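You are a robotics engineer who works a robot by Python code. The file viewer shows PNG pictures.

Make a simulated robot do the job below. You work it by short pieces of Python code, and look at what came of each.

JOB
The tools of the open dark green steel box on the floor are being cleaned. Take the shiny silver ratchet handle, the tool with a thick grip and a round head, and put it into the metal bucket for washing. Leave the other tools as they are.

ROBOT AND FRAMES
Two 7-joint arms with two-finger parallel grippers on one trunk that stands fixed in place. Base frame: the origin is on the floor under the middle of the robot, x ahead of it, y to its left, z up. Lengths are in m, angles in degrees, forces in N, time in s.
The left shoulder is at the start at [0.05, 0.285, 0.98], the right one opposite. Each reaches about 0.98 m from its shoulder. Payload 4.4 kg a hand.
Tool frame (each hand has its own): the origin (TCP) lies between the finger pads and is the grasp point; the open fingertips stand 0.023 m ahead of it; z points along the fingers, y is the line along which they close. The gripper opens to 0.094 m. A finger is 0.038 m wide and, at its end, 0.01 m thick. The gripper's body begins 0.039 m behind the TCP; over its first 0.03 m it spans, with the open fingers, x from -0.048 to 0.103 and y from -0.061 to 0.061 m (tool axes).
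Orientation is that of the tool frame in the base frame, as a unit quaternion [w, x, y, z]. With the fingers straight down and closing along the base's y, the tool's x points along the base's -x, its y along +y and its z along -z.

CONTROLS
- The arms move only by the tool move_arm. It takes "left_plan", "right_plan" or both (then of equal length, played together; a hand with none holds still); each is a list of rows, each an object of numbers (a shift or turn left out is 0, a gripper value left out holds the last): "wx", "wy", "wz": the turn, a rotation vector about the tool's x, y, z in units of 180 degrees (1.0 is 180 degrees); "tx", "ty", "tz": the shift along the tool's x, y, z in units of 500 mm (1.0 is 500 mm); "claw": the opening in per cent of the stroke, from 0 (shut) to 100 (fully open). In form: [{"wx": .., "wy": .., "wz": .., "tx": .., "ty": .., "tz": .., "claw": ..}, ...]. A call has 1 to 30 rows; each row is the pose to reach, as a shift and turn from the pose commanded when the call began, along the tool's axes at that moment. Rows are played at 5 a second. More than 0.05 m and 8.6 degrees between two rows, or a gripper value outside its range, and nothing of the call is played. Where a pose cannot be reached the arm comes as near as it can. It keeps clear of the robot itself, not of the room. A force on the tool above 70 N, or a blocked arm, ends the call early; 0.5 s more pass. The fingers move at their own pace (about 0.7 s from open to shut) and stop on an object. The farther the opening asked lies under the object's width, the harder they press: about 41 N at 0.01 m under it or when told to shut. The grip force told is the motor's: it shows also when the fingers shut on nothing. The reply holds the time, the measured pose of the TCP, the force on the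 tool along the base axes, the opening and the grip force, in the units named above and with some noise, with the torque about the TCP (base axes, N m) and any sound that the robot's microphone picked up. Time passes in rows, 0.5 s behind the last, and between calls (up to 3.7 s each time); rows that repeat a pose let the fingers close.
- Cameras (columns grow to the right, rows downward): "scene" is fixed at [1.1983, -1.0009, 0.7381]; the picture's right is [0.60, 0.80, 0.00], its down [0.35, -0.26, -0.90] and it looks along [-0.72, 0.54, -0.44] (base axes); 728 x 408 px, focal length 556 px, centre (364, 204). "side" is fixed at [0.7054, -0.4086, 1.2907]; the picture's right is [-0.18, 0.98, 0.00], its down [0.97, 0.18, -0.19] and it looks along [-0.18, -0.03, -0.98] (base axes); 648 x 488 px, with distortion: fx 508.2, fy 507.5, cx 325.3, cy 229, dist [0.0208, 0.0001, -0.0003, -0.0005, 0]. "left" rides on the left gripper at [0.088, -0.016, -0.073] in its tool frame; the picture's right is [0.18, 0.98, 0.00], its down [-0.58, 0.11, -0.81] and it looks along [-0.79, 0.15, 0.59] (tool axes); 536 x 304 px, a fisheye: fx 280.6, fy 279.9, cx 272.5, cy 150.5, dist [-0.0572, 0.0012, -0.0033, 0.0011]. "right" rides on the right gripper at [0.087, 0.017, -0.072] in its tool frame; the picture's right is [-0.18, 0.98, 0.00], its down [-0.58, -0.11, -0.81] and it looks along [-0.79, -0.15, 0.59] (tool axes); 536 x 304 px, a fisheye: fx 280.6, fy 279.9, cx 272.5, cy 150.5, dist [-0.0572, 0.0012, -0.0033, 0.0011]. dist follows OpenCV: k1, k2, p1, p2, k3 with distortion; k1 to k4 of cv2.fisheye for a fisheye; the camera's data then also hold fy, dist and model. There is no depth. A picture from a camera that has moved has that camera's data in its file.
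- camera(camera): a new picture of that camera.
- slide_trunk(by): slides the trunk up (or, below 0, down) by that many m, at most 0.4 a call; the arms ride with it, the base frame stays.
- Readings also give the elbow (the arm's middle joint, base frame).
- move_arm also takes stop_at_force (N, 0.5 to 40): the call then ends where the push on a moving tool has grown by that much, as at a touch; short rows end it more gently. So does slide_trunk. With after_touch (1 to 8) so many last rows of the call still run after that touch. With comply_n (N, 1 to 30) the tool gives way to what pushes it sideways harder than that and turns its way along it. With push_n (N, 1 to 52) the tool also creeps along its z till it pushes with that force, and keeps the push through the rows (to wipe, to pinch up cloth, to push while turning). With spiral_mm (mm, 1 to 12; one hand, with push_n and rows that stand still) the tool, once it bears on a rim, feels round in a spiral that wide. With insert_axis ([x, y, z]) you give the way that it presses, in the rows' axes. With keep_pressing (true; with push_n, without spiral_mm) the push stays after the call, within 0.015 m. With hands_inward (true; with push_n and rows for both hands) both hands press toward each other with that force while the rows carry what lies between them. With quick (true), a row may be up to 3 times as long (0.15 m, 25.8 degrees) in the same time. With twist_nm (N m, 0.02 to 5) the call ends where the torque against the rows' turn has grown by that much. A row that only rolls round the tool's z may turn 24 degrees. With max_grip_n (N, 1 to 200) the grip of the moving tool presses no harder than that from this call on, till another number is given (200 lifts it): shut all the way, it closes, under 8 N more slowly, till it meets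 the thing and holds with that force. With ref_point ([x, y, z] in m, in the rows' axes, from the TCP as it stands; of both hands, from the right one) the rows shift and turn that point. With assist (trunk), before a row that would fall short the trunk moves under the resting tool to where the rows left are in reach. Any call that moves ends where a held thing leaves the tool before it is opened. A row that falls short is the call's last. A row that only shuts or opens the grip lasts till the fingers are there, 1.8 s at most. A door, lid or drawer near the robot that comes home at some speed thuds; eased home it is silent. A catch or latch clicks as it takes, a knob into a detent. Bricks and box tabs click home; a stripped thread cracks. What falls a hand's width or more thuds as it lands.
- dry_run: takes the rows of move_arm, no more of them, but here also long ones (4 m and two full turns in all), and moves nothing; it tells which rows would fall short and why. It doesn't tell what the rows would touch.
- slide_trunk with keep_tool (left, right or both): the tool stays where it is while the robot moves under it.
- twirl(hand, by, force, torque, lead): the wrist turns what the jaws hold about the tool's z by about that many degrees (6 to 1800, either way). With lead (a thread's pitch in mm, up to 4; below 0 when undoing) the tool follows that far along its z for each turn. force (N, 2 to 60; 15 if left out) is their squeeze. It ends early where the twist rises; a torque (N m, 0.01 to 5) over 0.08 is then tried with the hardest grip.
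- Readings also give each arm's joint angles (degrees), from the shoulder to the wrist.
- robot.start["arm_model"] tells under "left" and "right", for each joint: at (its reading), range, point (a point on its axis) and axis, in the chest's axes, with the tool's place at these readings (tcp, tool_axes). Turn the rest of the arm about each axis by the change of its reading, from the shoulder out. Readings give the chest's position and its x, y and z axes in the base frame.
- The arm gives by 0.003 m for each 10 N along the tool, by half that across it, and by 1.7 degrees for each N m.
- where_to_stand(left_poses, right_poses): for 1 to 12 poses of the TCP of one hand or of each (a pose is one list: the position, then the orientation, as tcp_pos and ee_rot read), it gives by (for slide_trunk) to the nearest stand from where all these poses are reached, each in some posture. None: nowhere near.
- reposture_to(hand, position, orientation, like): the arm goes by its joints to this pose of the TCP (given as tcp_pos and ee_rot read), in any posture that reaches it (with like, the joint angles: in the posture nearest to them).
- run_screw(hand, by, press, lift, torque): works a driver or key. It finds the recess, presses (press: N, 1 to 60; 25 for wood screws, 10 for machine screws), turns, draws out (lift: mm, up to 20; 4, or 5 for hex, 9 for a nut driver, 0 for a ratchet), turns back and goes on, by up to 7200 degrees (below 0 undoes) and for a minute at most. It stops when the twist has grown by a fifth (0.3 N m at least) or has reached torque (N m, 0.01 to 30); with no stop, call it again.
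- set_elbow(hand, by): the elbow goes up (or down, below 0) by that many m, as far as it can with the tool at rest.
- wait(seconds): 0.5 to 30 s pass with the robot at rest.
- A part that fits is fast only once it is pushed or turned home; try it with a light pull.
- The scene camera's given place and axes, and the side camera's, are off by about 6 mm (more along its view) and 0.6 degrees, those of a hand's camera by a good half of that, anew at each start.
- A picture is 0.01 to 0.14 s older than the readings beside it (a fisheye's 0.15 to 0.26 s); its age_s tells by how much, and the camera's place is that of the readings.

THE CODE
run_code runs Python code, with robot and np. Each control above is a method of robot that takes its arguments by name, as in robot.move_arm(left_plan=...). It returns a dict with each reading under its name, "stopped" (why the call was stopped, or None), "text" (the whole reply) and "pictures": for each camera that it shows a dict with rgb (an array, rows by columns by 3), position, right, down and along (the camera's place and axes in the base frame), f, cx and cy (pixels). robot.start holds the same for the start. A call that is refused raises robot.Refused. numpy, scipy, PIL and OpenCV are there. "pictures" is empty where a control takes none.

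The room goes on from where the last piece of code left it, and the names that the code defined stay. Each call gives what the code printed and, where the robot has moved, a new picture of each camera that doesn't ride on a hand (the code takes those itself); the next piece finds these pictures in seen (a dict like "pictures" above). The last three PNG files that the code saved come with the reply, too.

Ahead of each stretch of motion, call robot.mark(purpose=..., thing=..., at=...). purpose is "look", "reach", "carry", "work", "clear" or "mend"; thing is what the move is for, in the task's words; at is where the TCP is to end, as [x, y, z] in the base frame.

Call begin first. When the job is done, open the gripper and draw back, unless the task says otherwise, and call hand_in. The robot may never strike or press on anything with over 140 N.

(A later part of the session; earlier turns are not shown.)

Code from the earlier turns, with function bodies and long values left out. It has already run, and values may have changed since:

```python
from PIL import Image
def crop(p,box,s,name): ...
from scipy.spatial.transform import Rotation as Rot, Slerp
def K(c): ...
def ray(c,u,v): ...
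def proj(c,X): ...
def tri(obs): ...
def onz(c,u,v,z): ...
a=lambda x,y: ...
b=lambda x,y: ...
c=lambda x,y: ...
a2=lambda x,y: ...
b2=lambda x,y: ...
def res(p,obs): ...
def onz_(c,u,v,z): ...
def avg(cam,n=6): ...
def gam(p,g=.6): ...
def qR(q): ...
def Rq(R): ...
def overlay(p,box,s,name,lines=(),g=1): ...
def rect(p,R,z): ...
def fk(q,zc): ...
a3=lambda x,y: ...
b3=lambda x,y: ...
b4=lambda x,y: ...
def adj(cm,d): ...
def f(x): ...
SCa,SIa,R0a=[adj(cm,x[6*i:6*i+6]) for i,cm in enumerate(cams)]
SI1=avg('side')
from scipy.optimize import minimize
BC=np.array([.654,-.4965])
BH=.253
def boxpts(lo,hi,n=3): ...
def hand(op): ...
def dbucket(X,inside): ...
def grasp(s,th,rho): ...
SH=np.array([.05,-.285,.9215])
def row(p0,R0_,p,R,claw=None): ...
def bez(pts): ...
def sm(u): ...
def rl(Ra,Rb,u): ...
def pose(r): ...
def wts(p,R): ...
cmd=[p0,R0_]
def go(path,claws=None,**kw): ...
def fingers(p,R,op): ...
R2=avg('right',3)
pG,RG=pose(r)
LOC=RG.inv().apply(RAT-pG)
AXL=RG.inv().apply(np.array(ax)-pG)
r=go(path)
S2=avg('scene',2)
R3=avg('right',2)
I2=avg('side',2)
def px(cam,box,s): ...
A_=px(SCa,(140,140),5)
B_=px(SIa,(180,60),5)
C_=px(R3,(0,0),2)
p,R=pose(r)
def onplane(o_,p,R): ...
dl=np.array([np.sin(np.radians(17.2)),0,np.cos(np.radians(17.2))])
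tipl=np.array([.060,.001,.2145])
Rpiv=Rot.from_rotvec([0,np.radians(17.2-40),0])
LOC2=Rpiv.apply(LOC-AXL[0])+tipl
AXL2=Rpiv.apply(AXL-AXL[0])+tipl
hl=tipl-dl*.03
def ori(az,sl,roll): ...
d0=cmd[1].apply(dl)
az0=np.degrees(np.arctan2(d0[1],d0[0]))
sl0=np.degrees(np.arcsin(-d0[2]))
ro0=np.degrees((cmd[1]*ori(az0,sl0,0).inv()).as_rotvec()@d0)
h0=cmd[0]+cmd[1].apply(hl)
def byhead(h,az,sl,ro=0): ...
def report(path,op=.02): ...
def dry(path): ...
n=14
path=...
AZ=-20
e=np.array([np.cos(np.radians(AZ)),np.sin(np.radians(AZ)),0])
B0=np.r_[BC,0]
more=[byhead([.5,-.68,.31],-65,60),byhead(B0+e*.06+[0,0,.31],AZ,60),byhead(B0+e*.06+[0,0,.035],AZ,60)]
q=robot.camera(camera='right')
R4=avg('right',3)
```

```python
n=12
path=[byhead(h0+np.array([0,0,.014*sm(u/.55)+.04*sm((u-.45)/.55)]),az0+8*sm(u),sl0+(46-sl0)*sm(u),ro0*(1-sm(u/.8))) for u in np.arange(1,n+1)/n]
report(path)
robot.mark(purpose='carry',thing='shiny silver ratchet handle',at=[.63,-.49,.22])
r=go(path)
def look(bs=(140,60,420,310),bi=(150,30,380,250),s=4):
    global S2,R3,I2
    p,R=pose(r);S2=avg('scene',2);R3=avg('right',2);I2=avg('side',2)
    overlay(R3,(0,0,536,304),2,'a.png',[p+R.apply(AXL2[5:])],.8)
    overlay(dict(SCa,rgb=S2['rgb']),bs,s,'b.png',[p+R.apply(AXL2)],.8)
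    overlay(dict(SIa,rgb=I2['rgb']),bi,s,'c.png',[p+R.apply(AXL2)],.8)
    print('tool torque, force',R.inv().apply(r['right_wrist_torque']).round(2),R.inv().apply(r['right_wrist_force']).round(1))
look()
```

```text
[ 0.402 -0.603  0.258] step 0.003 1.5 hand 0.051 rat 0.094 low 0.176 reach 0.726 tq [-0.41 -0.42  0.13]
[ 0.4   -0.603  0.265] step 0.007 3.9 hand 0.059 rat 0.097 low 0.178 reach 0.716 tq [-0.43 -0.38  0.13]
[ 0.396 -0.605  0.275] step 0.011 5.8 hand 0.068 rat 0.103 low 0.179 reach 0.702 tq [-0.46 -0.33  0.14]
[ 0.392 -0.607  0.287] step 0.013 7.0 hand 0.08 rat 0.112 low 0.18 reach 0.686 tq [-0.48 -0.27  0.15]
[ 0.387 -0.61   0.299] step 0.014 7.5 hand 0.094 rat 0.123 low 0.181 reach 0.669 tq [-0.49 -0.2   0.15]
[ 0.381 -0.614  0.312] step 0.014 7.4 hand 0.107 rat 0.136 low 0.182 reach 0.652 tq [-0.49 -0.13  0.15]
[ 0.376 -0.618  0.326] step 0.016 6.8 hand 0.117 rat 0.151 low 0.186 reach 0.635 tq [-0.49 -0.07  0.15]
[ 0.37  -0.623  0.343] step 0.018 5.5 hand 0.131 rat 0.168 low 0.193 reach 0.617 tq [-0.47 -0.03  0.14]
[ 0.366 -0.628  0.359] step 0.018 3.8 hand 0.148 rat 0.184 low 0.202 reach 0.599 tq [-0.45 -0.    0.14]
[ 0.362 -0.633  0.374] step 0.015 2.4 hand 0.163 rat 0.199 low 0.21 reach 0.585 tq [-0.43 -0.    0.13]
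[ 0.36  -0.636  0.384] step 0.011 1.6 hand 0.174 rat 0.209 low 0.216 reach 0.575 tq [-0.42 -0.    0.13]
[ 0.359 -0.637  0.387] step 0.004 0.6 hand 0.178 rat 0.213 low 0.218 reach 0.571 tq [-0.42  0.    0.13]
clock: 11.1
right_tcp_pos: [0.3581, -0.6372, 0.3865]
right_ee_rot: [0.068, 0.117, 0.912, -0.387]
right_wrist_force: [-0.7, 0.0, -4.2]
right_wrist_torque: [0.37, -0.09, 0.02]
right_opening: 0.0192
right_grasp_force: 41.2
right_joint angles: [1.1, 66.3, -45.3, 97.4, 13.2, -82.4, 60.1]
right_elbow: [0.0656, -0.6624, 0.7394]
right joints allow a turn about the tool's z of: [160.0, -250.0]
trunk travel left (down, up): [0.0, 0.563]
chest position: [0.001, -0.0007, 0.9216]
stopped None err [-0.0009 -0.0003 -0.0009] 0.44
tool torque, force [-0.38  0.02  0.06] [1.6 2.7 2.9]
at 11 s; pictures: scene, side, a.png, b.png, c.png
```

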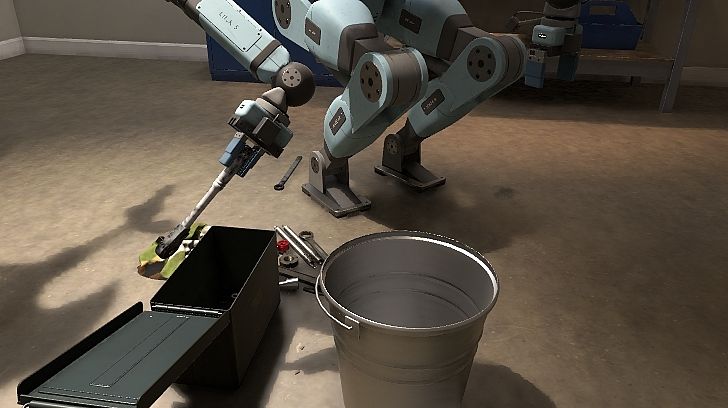

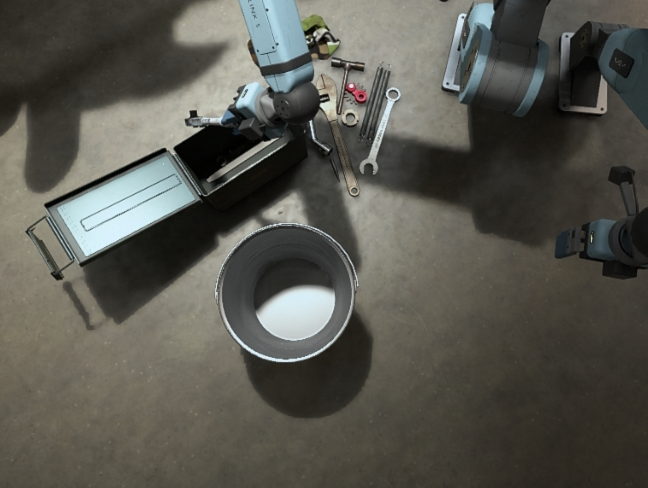

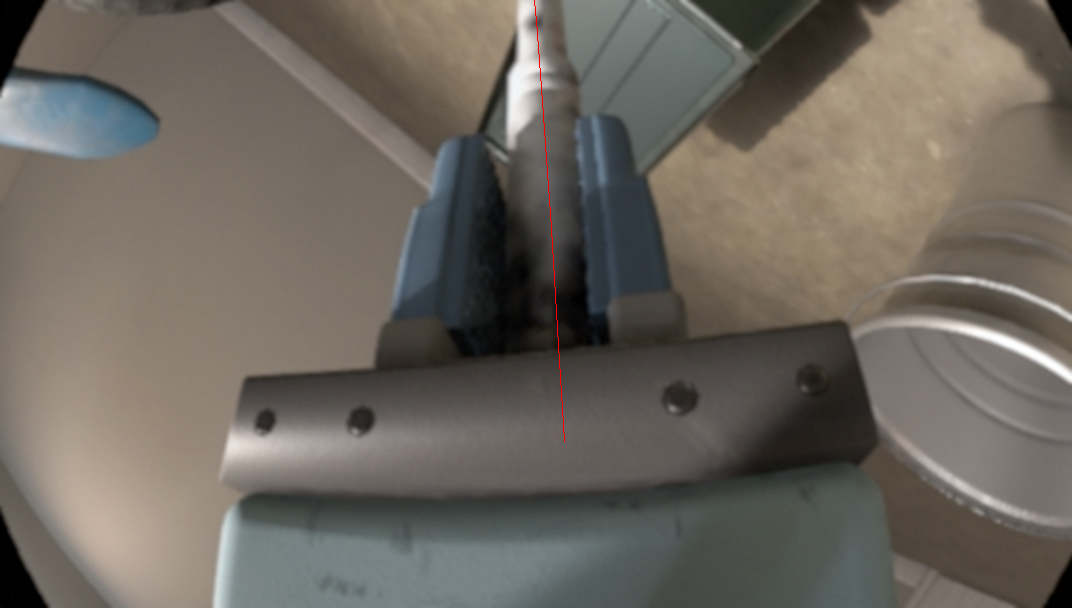

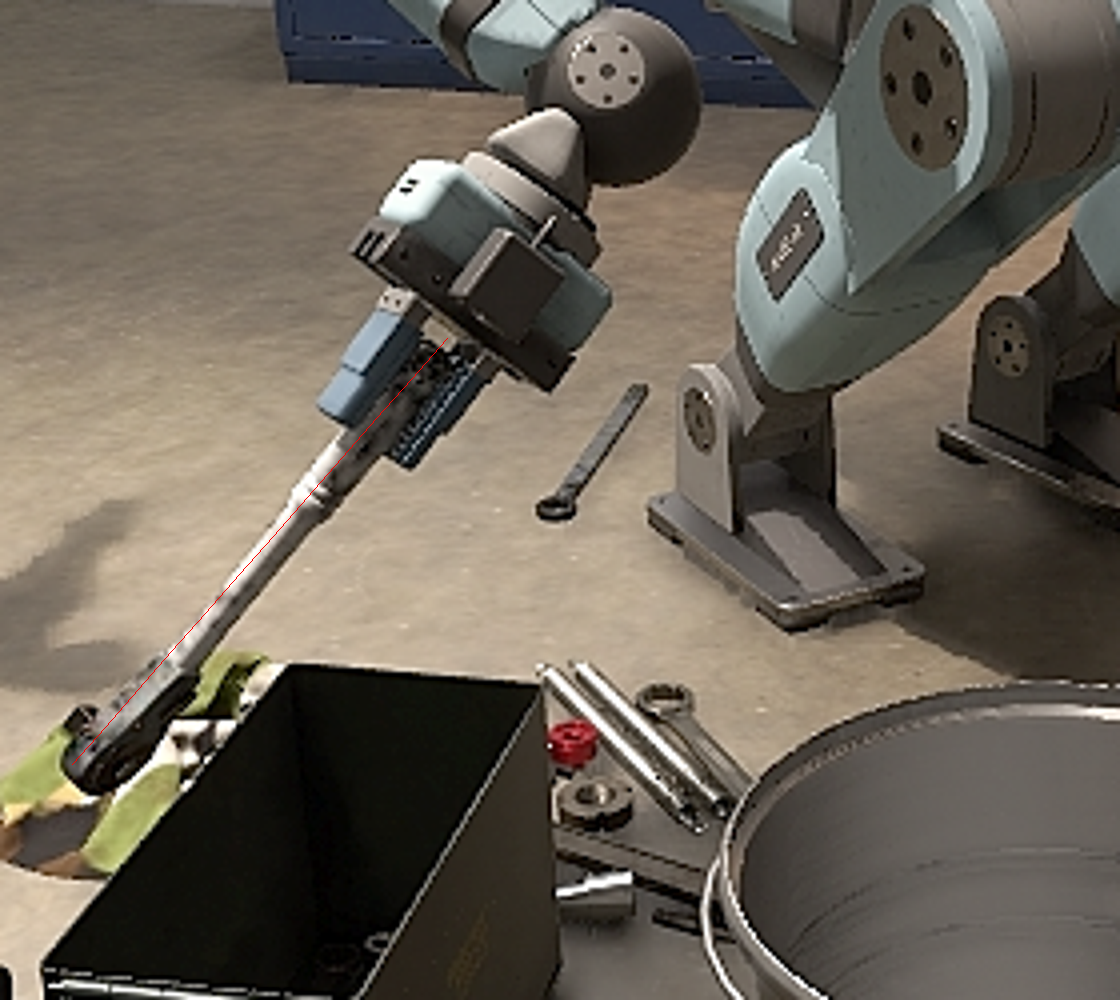

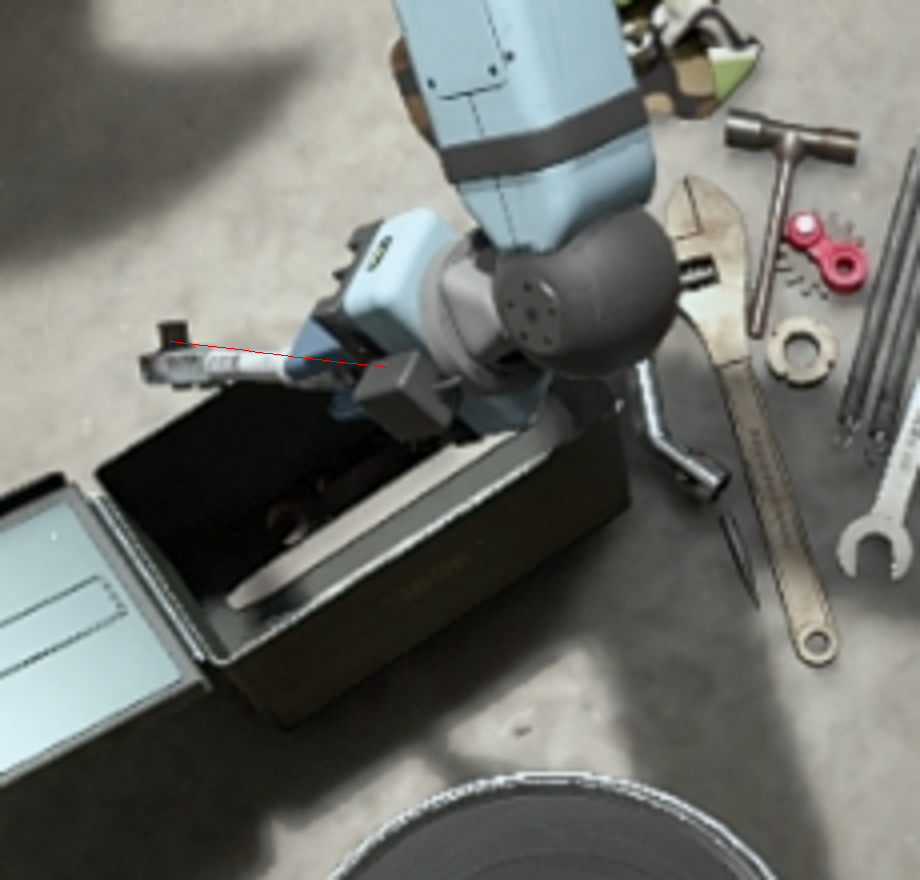

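```python
A_=px(SCa,(140,60),4);B_=px(SIa,(150,30),4);p,R=pose(r)
for k,o in dict(neck=[A_(186,668),B_(238,367)],drive=[A_(76,715),B_(173,323)],tip=[A_(76,783),B_(140,368)]).items():
    X,e_=tri(o);l=R.inv().apply(X-p);print(k,X,e_,l.round(4),np.linalg.norm(l).round(4),np.degrees(np.arctan2(l[0],l[2])).round(1))
ang=13.;dl=np.array([np.sin(np.radians(ang)),0,np.cos(np.radians(ang))]);tipl=np.array([.0445,.002,.222])
Rpiv=Rot.from_rotvec(dl*np.radians(15))*Rot.from_rotvec([0,np.radians(ang-40),0])
LOC2=Rpiv.apply(LOC-AXL[0])+tipl;AXL2=Rpiv.apply(AXL-AXL[0])+tipl;hl=tipl-dl*.022
print('drive',LOC2[32])
def ev2(x,az):
    p,R=byhead([x[0],x[1],.03],az,x[2]);H=p+R.apply(hand(.08));Q=p+R.apply(LOC2)
    return np.maximum(dbucket(H,True),-1).min(),dbucket(Q[:33],True).min(),dbucket(Q[-16:],True).min(),np.linalg.norm(p+R.apply([0,0,-.162])-SH)
for az in(-60,-45,-30):
  e=np.array([np.cos(np.radians(az)),np.sin(np.radians(az))]);e2=np.array([-e[1],e[0]])
  for sl in(66,70,74):
    for off in(.03,.045,.06):
        best=max((ev2(np.r_[BC+e*off+e2*o2,sl],az)+(o2,) for o2 in(-.02,-.01,0,.01,.02)))
        print(az,sl,off,np.round(best,3))
```

```text
neck [ 0.3294 -0.7305  0.2657] [0.0023, 0.0023] [0.0386 0.0129 0.1499] 0.1553 14.4
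drive [ 0.3051 -0.7753  0.246 ] [0.0005, 0.0005] [ 0.059  -0.0101  0.195 ] 0.204 16.8
tip [ 0.33   -0.7895  0.2298] [0.0031, 0.0031] [ 0.0362 -0.0018  0.2173] 0.2203 9.5
drive [ 0.06349157 -0.00985242  0.20124372]
-60 66 0.03 [-0.023  0.045  0.049  0.778  0.02 ]
-60 66 0.045 [-0.013  0.033  0.063  0.785  0.02 ]
-60 66 0.06 [-0.004  0.018  0.077  0.793  0.02 ]
-60 70 0.03 [-0.005  0.045  0.064  0.783  0.02 ]
-60 70 0.045 [0.004 0.033 0.078 0.791 0.02 ]
-60 70 0.06 [0.008 0.018 0.09  0.798 0.02 ]
-60 74 0.03 [0.005 0.045 0.078 0.79  0.02 ]
-60 74 0.045 [0.012 0.032 0.09  0.798 0.02 ]
-60 74 0.06 [0.018 0.018 0.098 0.806 0.02 ]
-45 66 0.03 [-0.023  0.045  0.049  0.769  0.02 ]
-45 66 0.045 [-0.013  0.033  0.063  0.778  0.02 ]
-45 66 0.06 [-0.004  0.018  0.077  0.787  0.02 ]
-45 70 0.03 [-0.005  0.045  0.064  0.776  0.02 ]
-45 70 0.045 [0.004 0.033 0.078 0.786 0.02 ]
-45 70 0.06 [0.008 0.018 0.09  0.795 0.02 ]
-45 74 0.03 [0.005 0.045 0.078 0.786 0.02 ]
-45 74 0.045 [0.012 0.032 0.09  0.796 0.02 ]
-45 74 0.06 [0.018 0.018 0.098 0.806 0.02 ]
-30 66 0.03 [-0.023  0.045  0.049  0.766  0.02 ]
-30 66 0.045 [-0.013  0.033  0.063  0.776  0.02 ]
-30 66 0.06 [-0.004  0.018  0.077  0.786  0.02 ]
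-30 70 0.03 [-0.005  0.045  0.064  0.775  0.02 ]
-30 70 0.045 [0.004 0.033 0.078 0.785 0.02 ]
-30 70 0.06 [0.008 0.018 0.09  0.796 0.02 ]
-30 74 0.03 [0.005 0.045 0.078 0.786 0.02 ]
-30 74 0.045 [0.012 0.032 0.09  0.797 0.02 ]
-30 74 0.06 [0.018 0.018 0.098 0.808 0.02 ]
at 11 s; pictures: none, as the robot has not moved
```

```python
def ev3(x):
    p,R=byhead([x[0],x[1],.027],*(x[2:5]*100));H=p+R.apply(hand(.08));Q=p+R.apply(LOC2)
    tq=R.inv().apply(np.cross(R.apply(dl*.11),[0,0,-5.]))[1]
    return np.r_[dbucket(H,True)-.014,dbucket(Q[:33],True)-.014,.806-np.linalg.norm(p+R.apply([0,0,-.162])-SH),.1*(.065-tq),.1*(.065+tq)],dbucket(Q[-16:]+R.apply([0,.03,0]),True).min()
for az in(-70,-50,-30,-10):
    o=minimize(lambda x:ev3(x)[1],[.69,-.51,az/100,.74,0],bounds=[(.5,.8),(-.7,-.3),(az/100-.001,az/100+.001),(.55,.85),(-.9,.9)],constraints={'type':'ineq','fun':lambda x:ev3(x)[0]},method='SLSQP')
    p,R=byhead([o.x[0],o.x[1],.027],*(o.x[2:5]*100))
    print(o.success,o.x.round(3),round(o.fun,3),'head off',(o.x[:2]-BC).round(3),'tcp',p.round(3),R.apply([0,0,1]).round(2),np.linalg.norm(p+R.apply([0,0,-.162])-SH).round(3))
d0=cmd[1].apply(dl);az0=np.degrees(np.arctan2(d0[1],d0[0]));sl0=np.degrees(np.arcsin(-d0[2]))
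ro0=np.degrees((cmd[1]*ori(az0,sl0,0).inv()).as_rotvec()@d0);h0=cmd[0]+cmd[1].apply(hl)
print(az0,sl0,ro0,h0)
```

```text
True [ 0.679 -0.462 -0.699  0.791 -0.387] 0.026 head off [0.025 0.034] tcp [ 0.664 -0.432  0.229] [ 0.18  0.02 -0.98] 0.806
True [ 0.687 -0.447 -0.499  0.789 -0.378] 0.024 head off [0.033 0.05 ] tcp [ 0.663 -0.423  0.229] [ 0.17  0.07 -0.98] 0.806
True [ 0.675 -0.435 -0.299  0.787 -0.37 ] 0.024 head off [0.021 0.061] tcp [ 0.642 -0.421  0.228] [ 0.14  0.13 -0.98] 0.796
True [ 0.652 -0.432 -0.101  0.787 -0.37 ] 0.024 head off [-0.002  0.065] tcp [ 0.618 -0.43   0.228] [ 0.09  0.17 -0.98] 0.788
-105.75305997697242 45.84089242262065 4.337030829661307 [ 0.32711745 -0.77468381  0.23976092]
at 11 s; pictures: none, as the robot has not moved
```

```python
AZ,SL=-58,76
e=np.array([np.cos(np.radians(AZ)),np.sin(np.radians(AZ)),0]);e2=np.array([-e[1],e[0],0])
HF=B0+e*.048+e2*.018
pf,Rf=byhead(HF+[0,0,.027],AZ,SL);print(pf,ev2(np.r_[HF[:2],SL],AZ))
B=bez([h0,h0+[.03,.02,.13],(h0+HF)/2*[1,1,0]+[0,0,.36],HF+[0,0,.42],HF+[0,0,.30],HF+[0,0,.10]])
uu=np.linspace(0,1,400)
def at(u): return byhead(B(u),az0+(AZ-az0)*sm(u/.75),sl0+(SL-sl0)*sm((u-.1)/.8),ro0*(1-sm(u/.4)))
PP=np.array([at(u)[0] for u in uu]);L=np.r_[0,np.cumsum(np.linalg.norm(np.diff(PP,axis=0),axis=1))]
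n=28;v=np.minimum(1,np.minimum((np.arange(n)+.5)/6,(n-np.arange(n)-.5)/6));sN=np.cumsum(v)/v.sum()
path=[at(np.interp(x_*L[-1],L,uu)) for x_ in sN]
report(path);dry(path+[(pf-[0,0,.008],Rf)])
```

```text
[ 0.66395578 -0.49088149  0.22573513] (np.float64(0.015449107654131933), np.float64(0.030101620625351336), np.float64(0.09840432115842979), np.float64(0.8031876240321496))
[ 0.36  -0.637  0.39 ] step 0.002 0.0 hand 0.179 rat 0.213 low 0.218 reach 0.57 tq [-0.42  0.03  0.1 ]
[ 0.361 -0.635  0.396] step 0.007 0.1 hand 0.183 rat 0.214 low 0.224 reach 0.565 tq [-0.42  0.03  0.1 ]
[ 0.364 -0.633  0.406] step 0.011 0.2 hand 0.189 rat 0.215 low 0.235 reach 0.558 tq [-0.42  0.03  0.1 ]
[ 0.37  -0.628  0.42 ] step 0.016 0.7 hand 0.197 rat 0.216 low 0.249 reach 0.549 tq [-0.42  0.03  0.1 ]
[ 0.378 -0.62   0.437] step 0.02 1.5 hand 0.206 rat 0.215 low 0.265 reach 0.537 tq [-0.42  0.03  0.1 ]
[ 0.39  -0.608  0.455] step 0.025 2.6 hand 0.213 rat 0.213 low 0.283 reach 0.524 tq [-0.42  0.02  0.1 ]
[ 0.404 -0.594  0.473] step 0.027 3.7 hand 0.218 rat 0.199 low 0.299 reach 0.512 tq [-0.42  0.02  0.1 ]
[ 0.42  -0.58   0.489] step 0.027 4.5 hand 0.223 rat 0.176 low 0.312 reach 0.502 tq [-0.41  0.01  0.09]
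[ 0.438 -0.566  0.503] step 0.027 5.1 hand 0.23 rat 0.152 low 0.322 reach 0.495 tq [-0.39  0.01  0.09]
[ 0.458 -0.553  0.515] step 0.027 5.5 hand 0.238 rat 0.128 low 0.33 reach 0.493 tq [-0.38  0.    0.09]
[ 0.48  -0.541  0.526] step 0.027 5.7 hand 0.244 rat 0.106 low 0.335 reach 0.495 tq [-0.36  0.    0.08]
[ 0.503 -0.53   0.534] step 0.027 5.7 hand 0.248 rat 0.09 low 0.337 reach 0.502 tq [-0.33  0.    0.08]
[ 0.528 -0.522  0.538] step 0.027 5.7 hand 0.252 rat 0.083 low 0.336 reach 0.516 tq [-0.3   0.    0.07]
[ 0.554 -0.514  0.538] step 0.027 5.4 hand 0.253 rat 0.08 low 0.331 reach 0.535 tq [-0.27 -0.    0.06]
[ 0.58  -0.508  0.533] step 0.027 4.9 hand 0.25 rat 0.077 low 0.321 reach 0.559 tq [-0.25 -0.    0.06]
[ 0.603 -0.503  0.522] step 0.027 4.1 hand 0.244 rat 0.075 low 0.307 reach 0.586 tq [-0.22  0.    0.05]
[ 0.624 -0.5    0.505] step 0.027 3.0 hand 0.234 rat 0.07 low 0.287 reach 0.612 tq [-0.19  0.    0.04]
[ 0.64  -0.497  0.483] step 0.027 1.9 hand 0.221 rat 0.062 low 0.264 reach 0.637 tq [-0.17 -0.    0.04]
[ 0.65  -0.495  0.459] step 0.027 1.3 hand 0.204 rat 0.056 low 0.238 reach 0.659 tq [-0.16  0.    0.04]
[ 0.657 -0.494  0.433] step 0.027 0.8 hand 0.184 rat 0.053 low 0.212 reach 0.678 tq [-0.15  0.    0.04]
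[ 0.661 -0.493  0.406] step 0.027 0.4 hand 0.16 rat 0.049 low 0.185 reach 0.695 tq [-0.15 -0.    0.03]
[ 0.663 -0.492  0.379] step 0.027 0.1 hand 0.138 rat 0.046 low 0.158 reach 0.71 tq [-0.15  0.    0.03]
[ 0.664 -0.491  0.355] step 0.025 0.0 hand 0.12 rat 0.043 low 0.133 reach 0.724 tq [-0.15  0.    0.03]
[ 0.664 -0.491  0.335] step 0.02 0.0 hand 0.103 rat 0.041 low 0.113 reach 0.736 tq [-0.15  0.    0.03]
[ 0.664 -0.491  0.319] step 0.016 0.0 hand 0.087 rat 0.04 low 0.097 reach 0.746 tq [-0.15  0.    0.03]
[ 0.664 -0.491  0.308] step 0.011 0.0 hand 0.076 rat 0.038 low 0.086 reach 0.752 tq [-0.15  0.    0.03]
[ 0.664 -0.491  0.301] step 0.007 0.0 hand 0.07 rat 0.038 low 0.08 reach 0.757 tq [-0.15  0.    0.03]
[ 0.664 -0.491  0.299] step 0.002 0.0 hand 0.068 rat 0.037 low 0.077 reach 0.758 tq [-0.15  0.    0.03]
every row is in reach
at 11 s; pictures: scene, side
```

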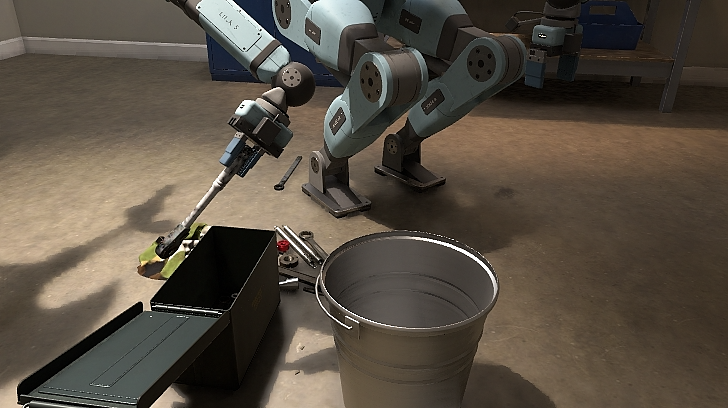

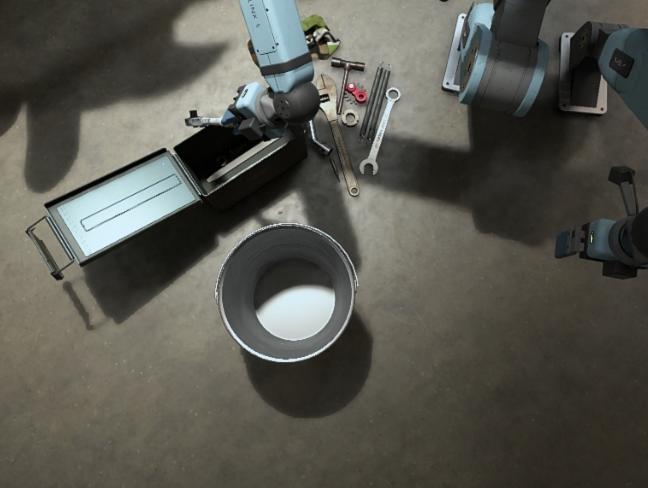

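```python
robot.mark(purpose='carry',thing='shiny silver ratchet handle',at=[float(v) for v in pf])
r=go(path)
look((290,60,530,400),(190,150,400,380),4)
tt=np.linspace(0,2*np.pi,80);RIM=np.c_[BC[0]+.128*np.cos(tt),BC[1]+.128*np.sin(tt),tt*0+BH]
p,R=pose(r)
overlay(dict(SIa,rgb=I2['rgb']),(190,150,400,380),4,'c.png',[p+R.apply(AXL2),RIM],.8)
overlay(dict(SCa,rgb=S2['rgb']),(290,60,530,400),3,'b.png',[p+R.apply(AXL2),RIM],.8)
```

```text
clock: 17.3
right_tcp_pos: [0.6649, -0.492, 0.2957]
right_ee_rot: [0.137, -0.286, 0.944, -0.088]
right_wrist_force: [-0.2, -0.1, -5.6]
right_wrist_torque: [0.14, 0.1, 0.02]
right_opening: 0.0192
right_grasp_force: 40.8
right_joint angles: [33.5, 34.0, -48.0, 50.2, 43.0, -47.8, -20.7]
right_elbow: [0.2579, -0.5047, 0.6308]
right joints allow a turn about the tool's z of: [230.0, -160.0]
trunk travel left (down, up): [0.0, 0.563]
chest position: [0.0012, -0.0006, 0.9215]
stopped None err [ 0.0009 -0.0011 -0.003 ] 0.59
tool torque, force [-0.17  0.    0.02] [1.4 1.4 5.2]
at 17 s; pictures: scene, side, a.png, c.png, b.png
```

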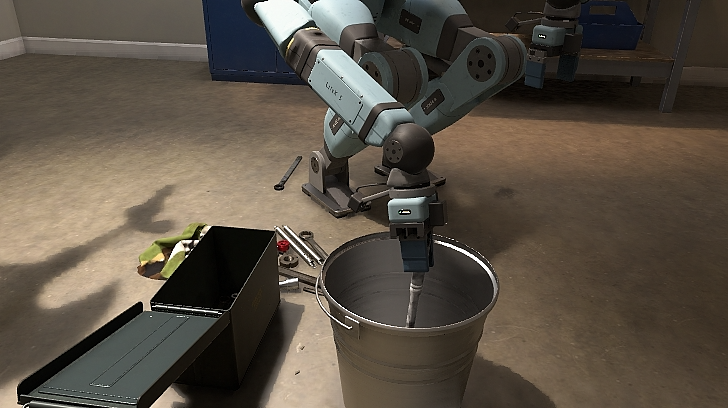

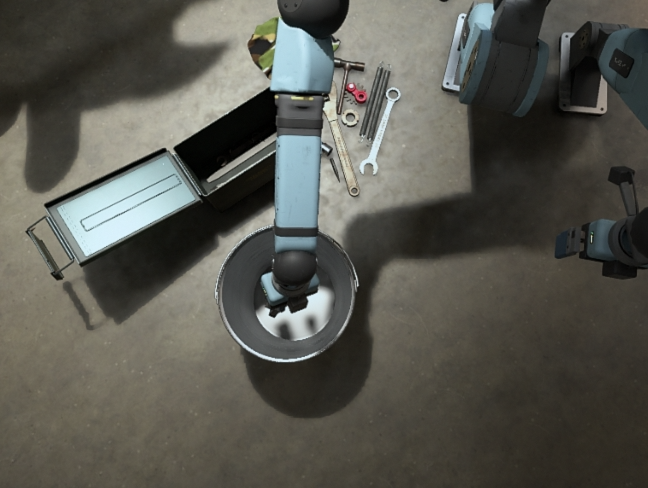

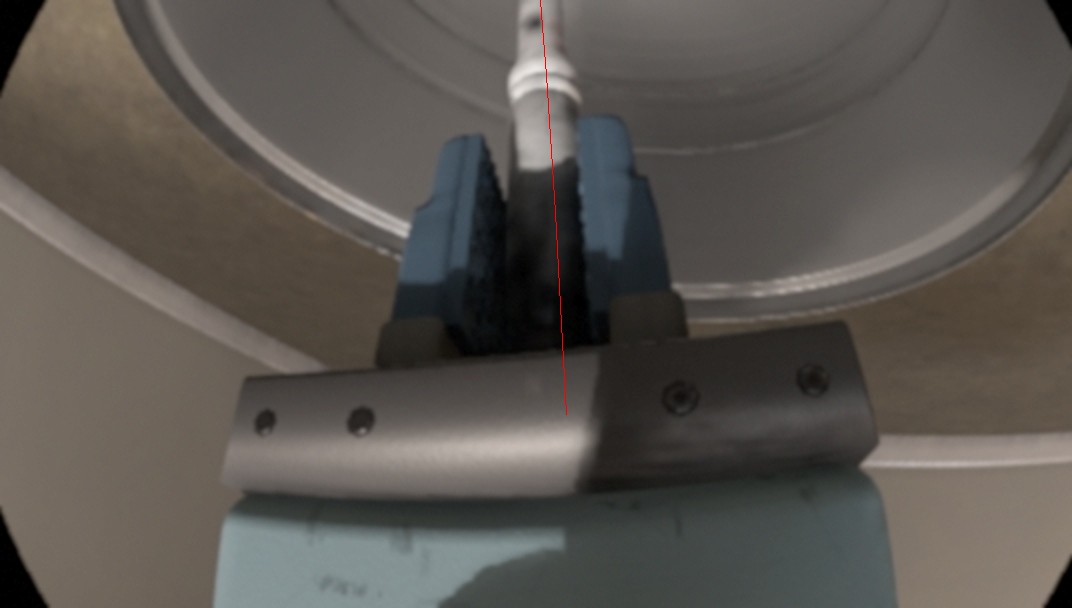

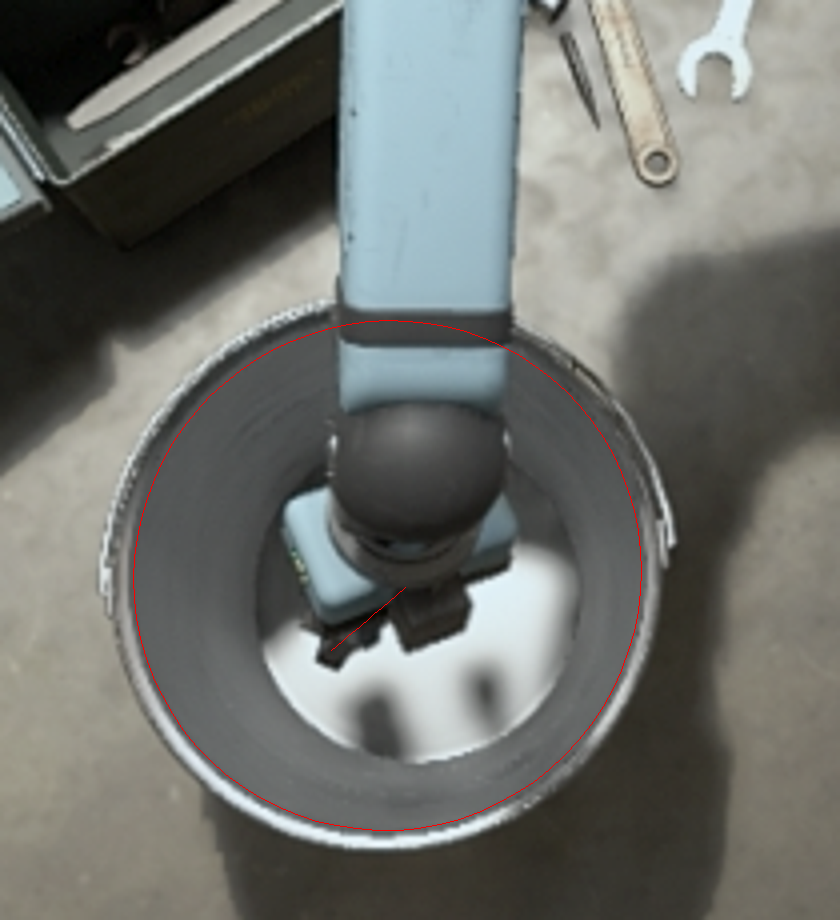

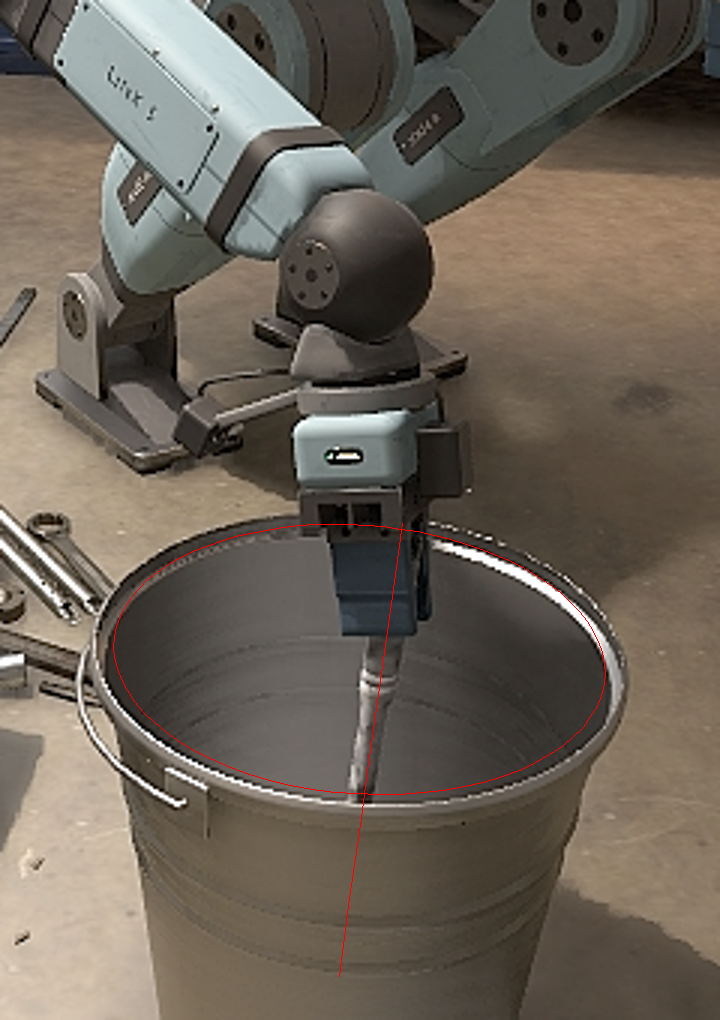

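```python
robot.mark(purpose='carry',thing='shiny silver ratchet handle',at=[float(v) for v in pf])
pa=cmd[0].copy();pe=pf-[0,0,.007]
r=go([(pa+(pe-pa)*i/16,Rf) for i in range(1,17)],stop_at_force=3.5)
look((290,100,530,400),(190,150,400,380),4)
p,R=pose(r);print('lowest',(p+R.apply(LOC2))[:,2].min(),'hand',dbucket(p+R.apply(hand(.094)),True).min())
```

```text
clock: 21.2
right_tcp_pos: [0.6619, -0.4905, 0.2216]
right_ee_rot: [0.14, -0.285, 0.944, -0.084]
right_wrist_force: [-0.1, -1.4, -5.7]
right_wrist_torque: [0.16, 0.06, 0.01]
right_opening: 0.0192
right_grasp_force: 41.4
right_joint angles: [36.5, 23.8, -46.8, 27.3, 47.5, -36.4, -33.2]
right_elbow: [0.2925, -0.4408, 0.6135]
right joints allow a turn about the tool's z of: [220.0, -140.0]
trunk travel left (down, up): [-0.001, 0.563]
chest position: [0.0012, -0.0006, 0.9214]
stopped in row 16 (right hand): the force on the tool changed by as much as was asked; the commanded pose now lies on the row's line, as far along as the tool got
stopped stopped in row 16 (right hand): the force on the tool changed by as much as was asked; the commanded pose now lies on the row's line, as far along as the tool got err [-0.0021  0.0004  0.0029] 0.22
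tool torque, force [-0.16 -0.04  0.04] [2.1 0.3 5.5]
lowest 5.023051923505606e-05 hand 0.012492697455145274
at 21 s; pictures: scene, side, a.png, b.png, c.png
```

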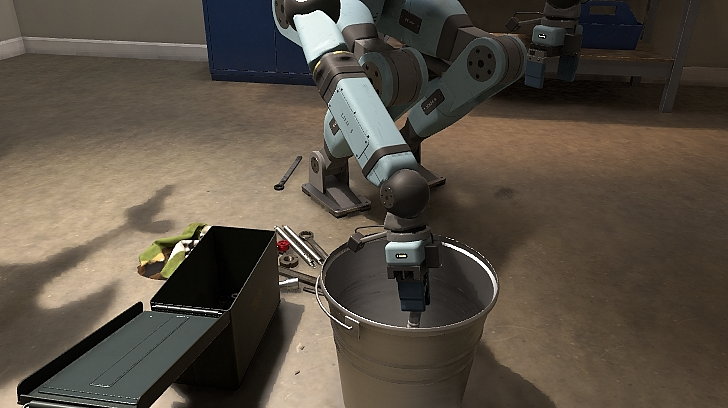

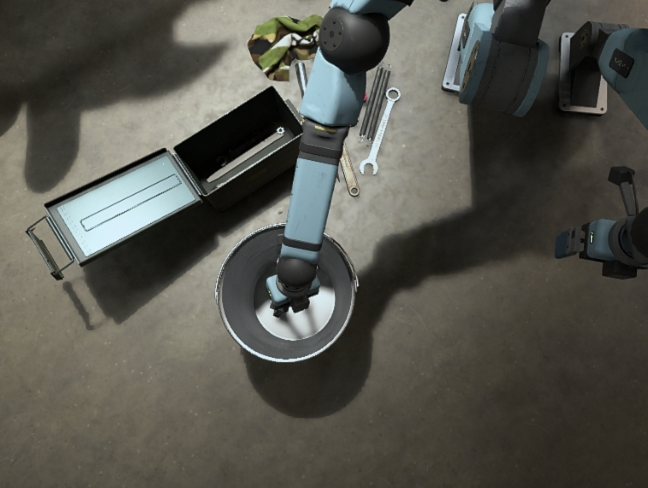

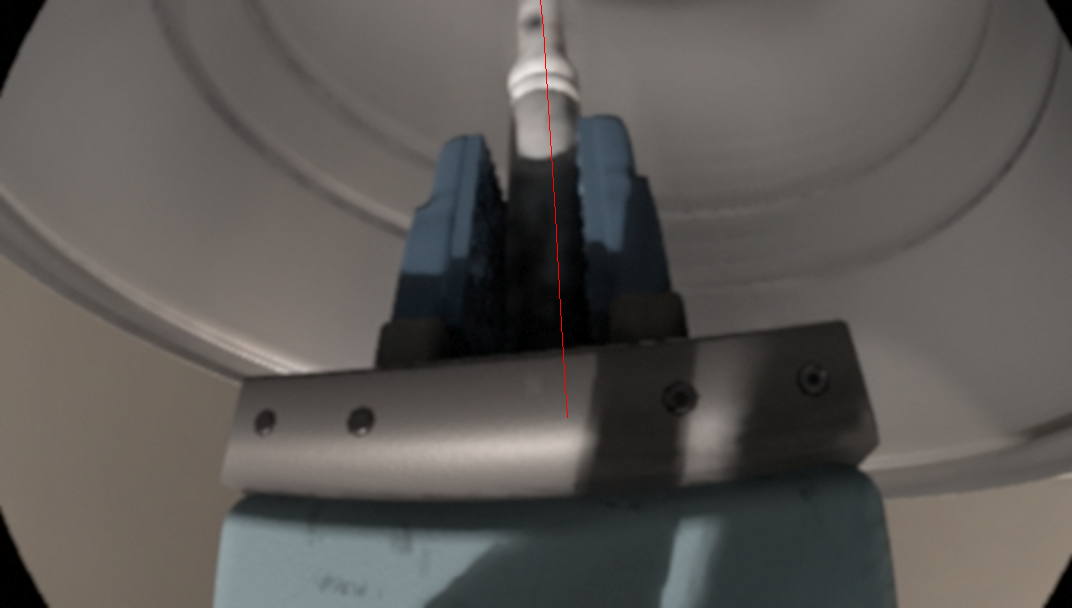

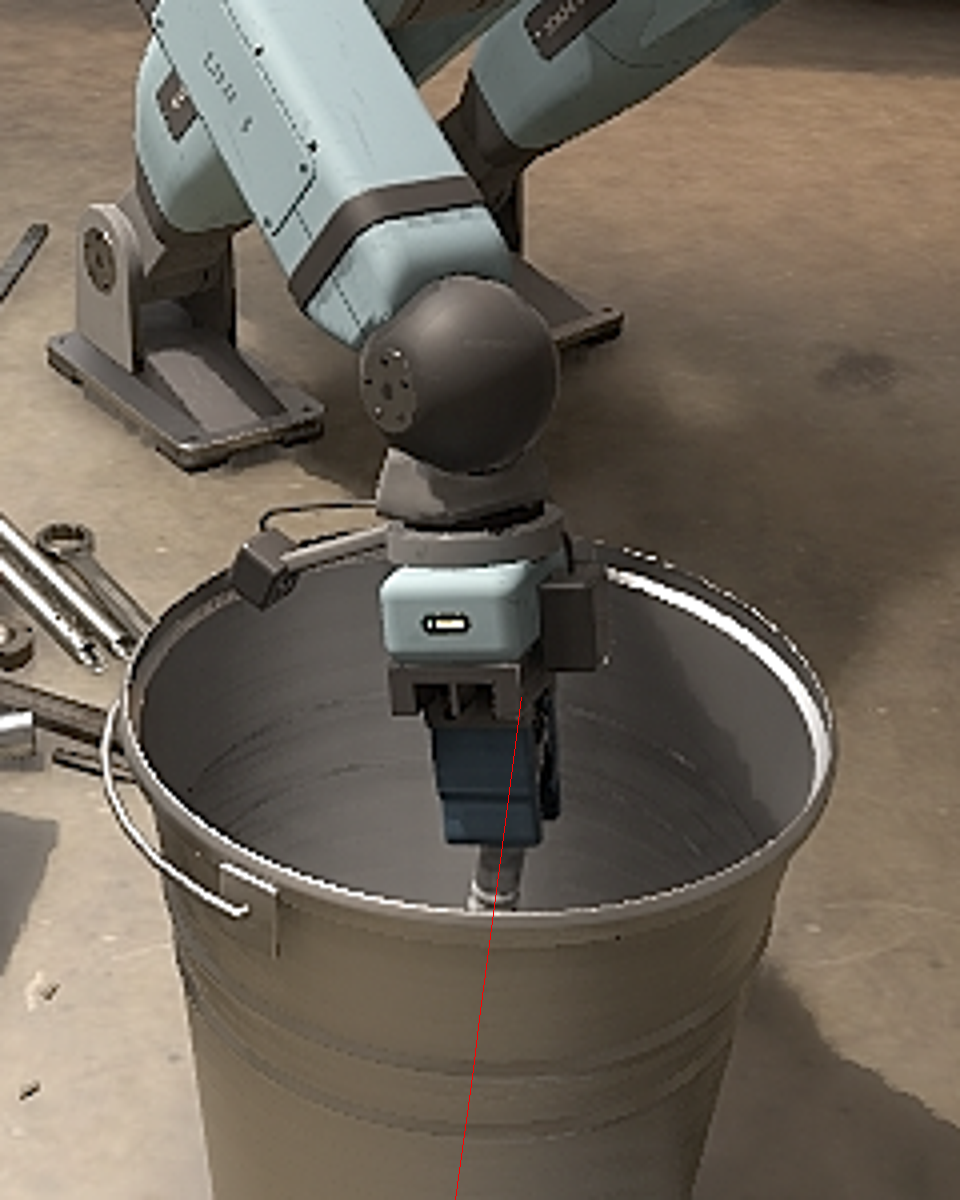

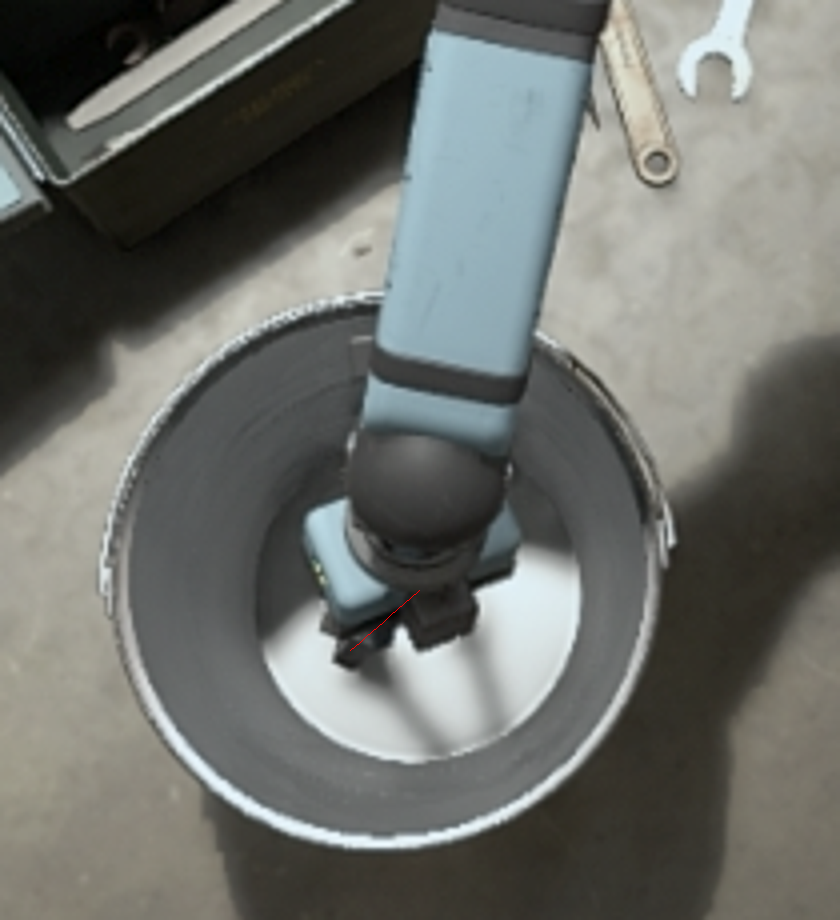

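```python
pa,Ra=cmd[0].copy(),cmd[1]
pend=np.array([.53,-.40,.44])
path=[(pa+(-e*.034+e2*.004)*(i/8)**2+np.array([0,0,.016])*(i/8)**3,Ra) for i in range(1,9)]
claws=[28,38,48,58,68,79,90,100]
pb=path[-1][0]
B=bez([pb,pb-e*.015+[0,0,.04],pb+[-.02,.02,.16],pend])
path+=[(B(u),Ra) for u in(.08,.18,.29,.41,.53,.65,.77,.87,.95,1)];claws+=[100]*10
cl=[]
for (p,R),cw in zip(path,claws):
    H=p+R.apply(hand(.094*cw/100));cl.append(float(np.maximum(dbucket(H,False),dbucket(H,True)).min().round(3)))
print(cl,[float(dbucket(p+R.apply(hand(.094*cw/100)),True).min().round(3)) for (p,R),cw in zip(path,claws)])
assert min(cl)>=.011
robot.mark(purpose='clear',thing='shiny silver ratchet handle',at=[float(v) for v in pend])
r=go(path,claws)
S2=avg('scene',3);I2=avg('side',3);R3=avg('right',2)
overlay(I2,(190,200,400,380),4,'a.png',[],.8);overlay(R3,(0,0,536,304),2,'b.png',[],.8)
Image.fromarray(np.hstack([gam(x,.7)[0:290,15:420] for x in(SI1,I2)])).resize((1620,580),Image.BICUBIC).save('c.png')
```

```text
[0.012, 0.012, 0.011, 0.01, 0.009, 0.007, 0.004, 0.005, 0.016, 0.02, 0.022, 0.032, 0.054, 0.081, 0.108, 0.13, 0.148, 0.159] [0.012, 0.012, 0.011, 0.01, 0.009, 0.007, 0.004, 0.005, 0.016, 0.02, 0.022, 0.032, 0.054, 0.081, 0.108, 0.127, 0.141, 0.148]
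Traceback (most recent call last):
  File "code23", line 13, in <module>
    assert min(cl)>=.011
           ^^^^^^^^^^^^^
AssertionError
at 21 s; pictures: none, as the robot has not moved
```

```python
path=[(pa+(-e*.030+e2*.016)*(i/8)**2+np.array([0,0,.016])*(i/8)**3,Ra) for i in range(1,9)]
pb=path[-1][0]
B=bez([pb,pb-e*.015+[0,0,.04],pb+[-.02,.02,.16],pend])
path+=[(B(u),Ra) for u in(.08,.18,.29,.41,.53,.65,.77,.87,.95,1)]
cl=[]
for (p,R),cw in zip(path,claws):
    H=p+R.apply(hand(.094*cw/100));cl.append(float(np.maximum(dbucket(H,False),dbucket(H,True)).min().round(3)))
print(cl);dry(path)
assert min(cl)>=.011
robot.mark(purpose='clear',thing='shiny silver ratchet handle',at=[float(v) for v in pend])
r=go(path,claws)
S2=avg('scene',3);I2=avg('side',3);R3=avg('right',2)
overlay(I2,(190,200,400,380),4,'a.png',[],.8);overlay(R3,(0,0,536,304),2,'b.png',[],.8)
Image.fromarray(np.hstack([gam(x,.7)[0:290,15:420] for x in(SI1,I2)])).resize((1620,580),Image.BICUBIC).save('c.png')
```

```text
[0.013, 0.013, 0.013, 0.013, 0.014, 0.014, 0.013, 0.013, 0.018, 0.02, 0.022, 0.035, 0.055, 0.081, 0.108, 0.13, 0.147, 0.159]
every row is in reach
clock: 25.7
right_tcp_pos: [0.5319, -0.4016, 0.4399]
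right_ee_rot: [0.141, -0.286, 0.944, -0.088]
right_wrist_force: [0.6, -0.1, -0.2]
right_wrist_torque: [0.02, -0.02, 0.02]
right_opening: 0.0939
right_grasp_force: 0.0
right_joint angles: [19.4, 51.8, -44.7, 101.4, 34.6, -69.0, 6.7]
right_elbow: [0.1515, -0.6075, 0.6714]
right joints allow a turn about the tool's z of: [170.0, -200.0]
trunk travel left (down, up): [-0.001, 0.563]
chest position: [0.0008, -0.0003, 0.9217]
stopped None err [ 0.0019 -0.0016 -0.0001] 0.48
at 26 s; pictures: scene, side, a.png, b.png, c.png
```

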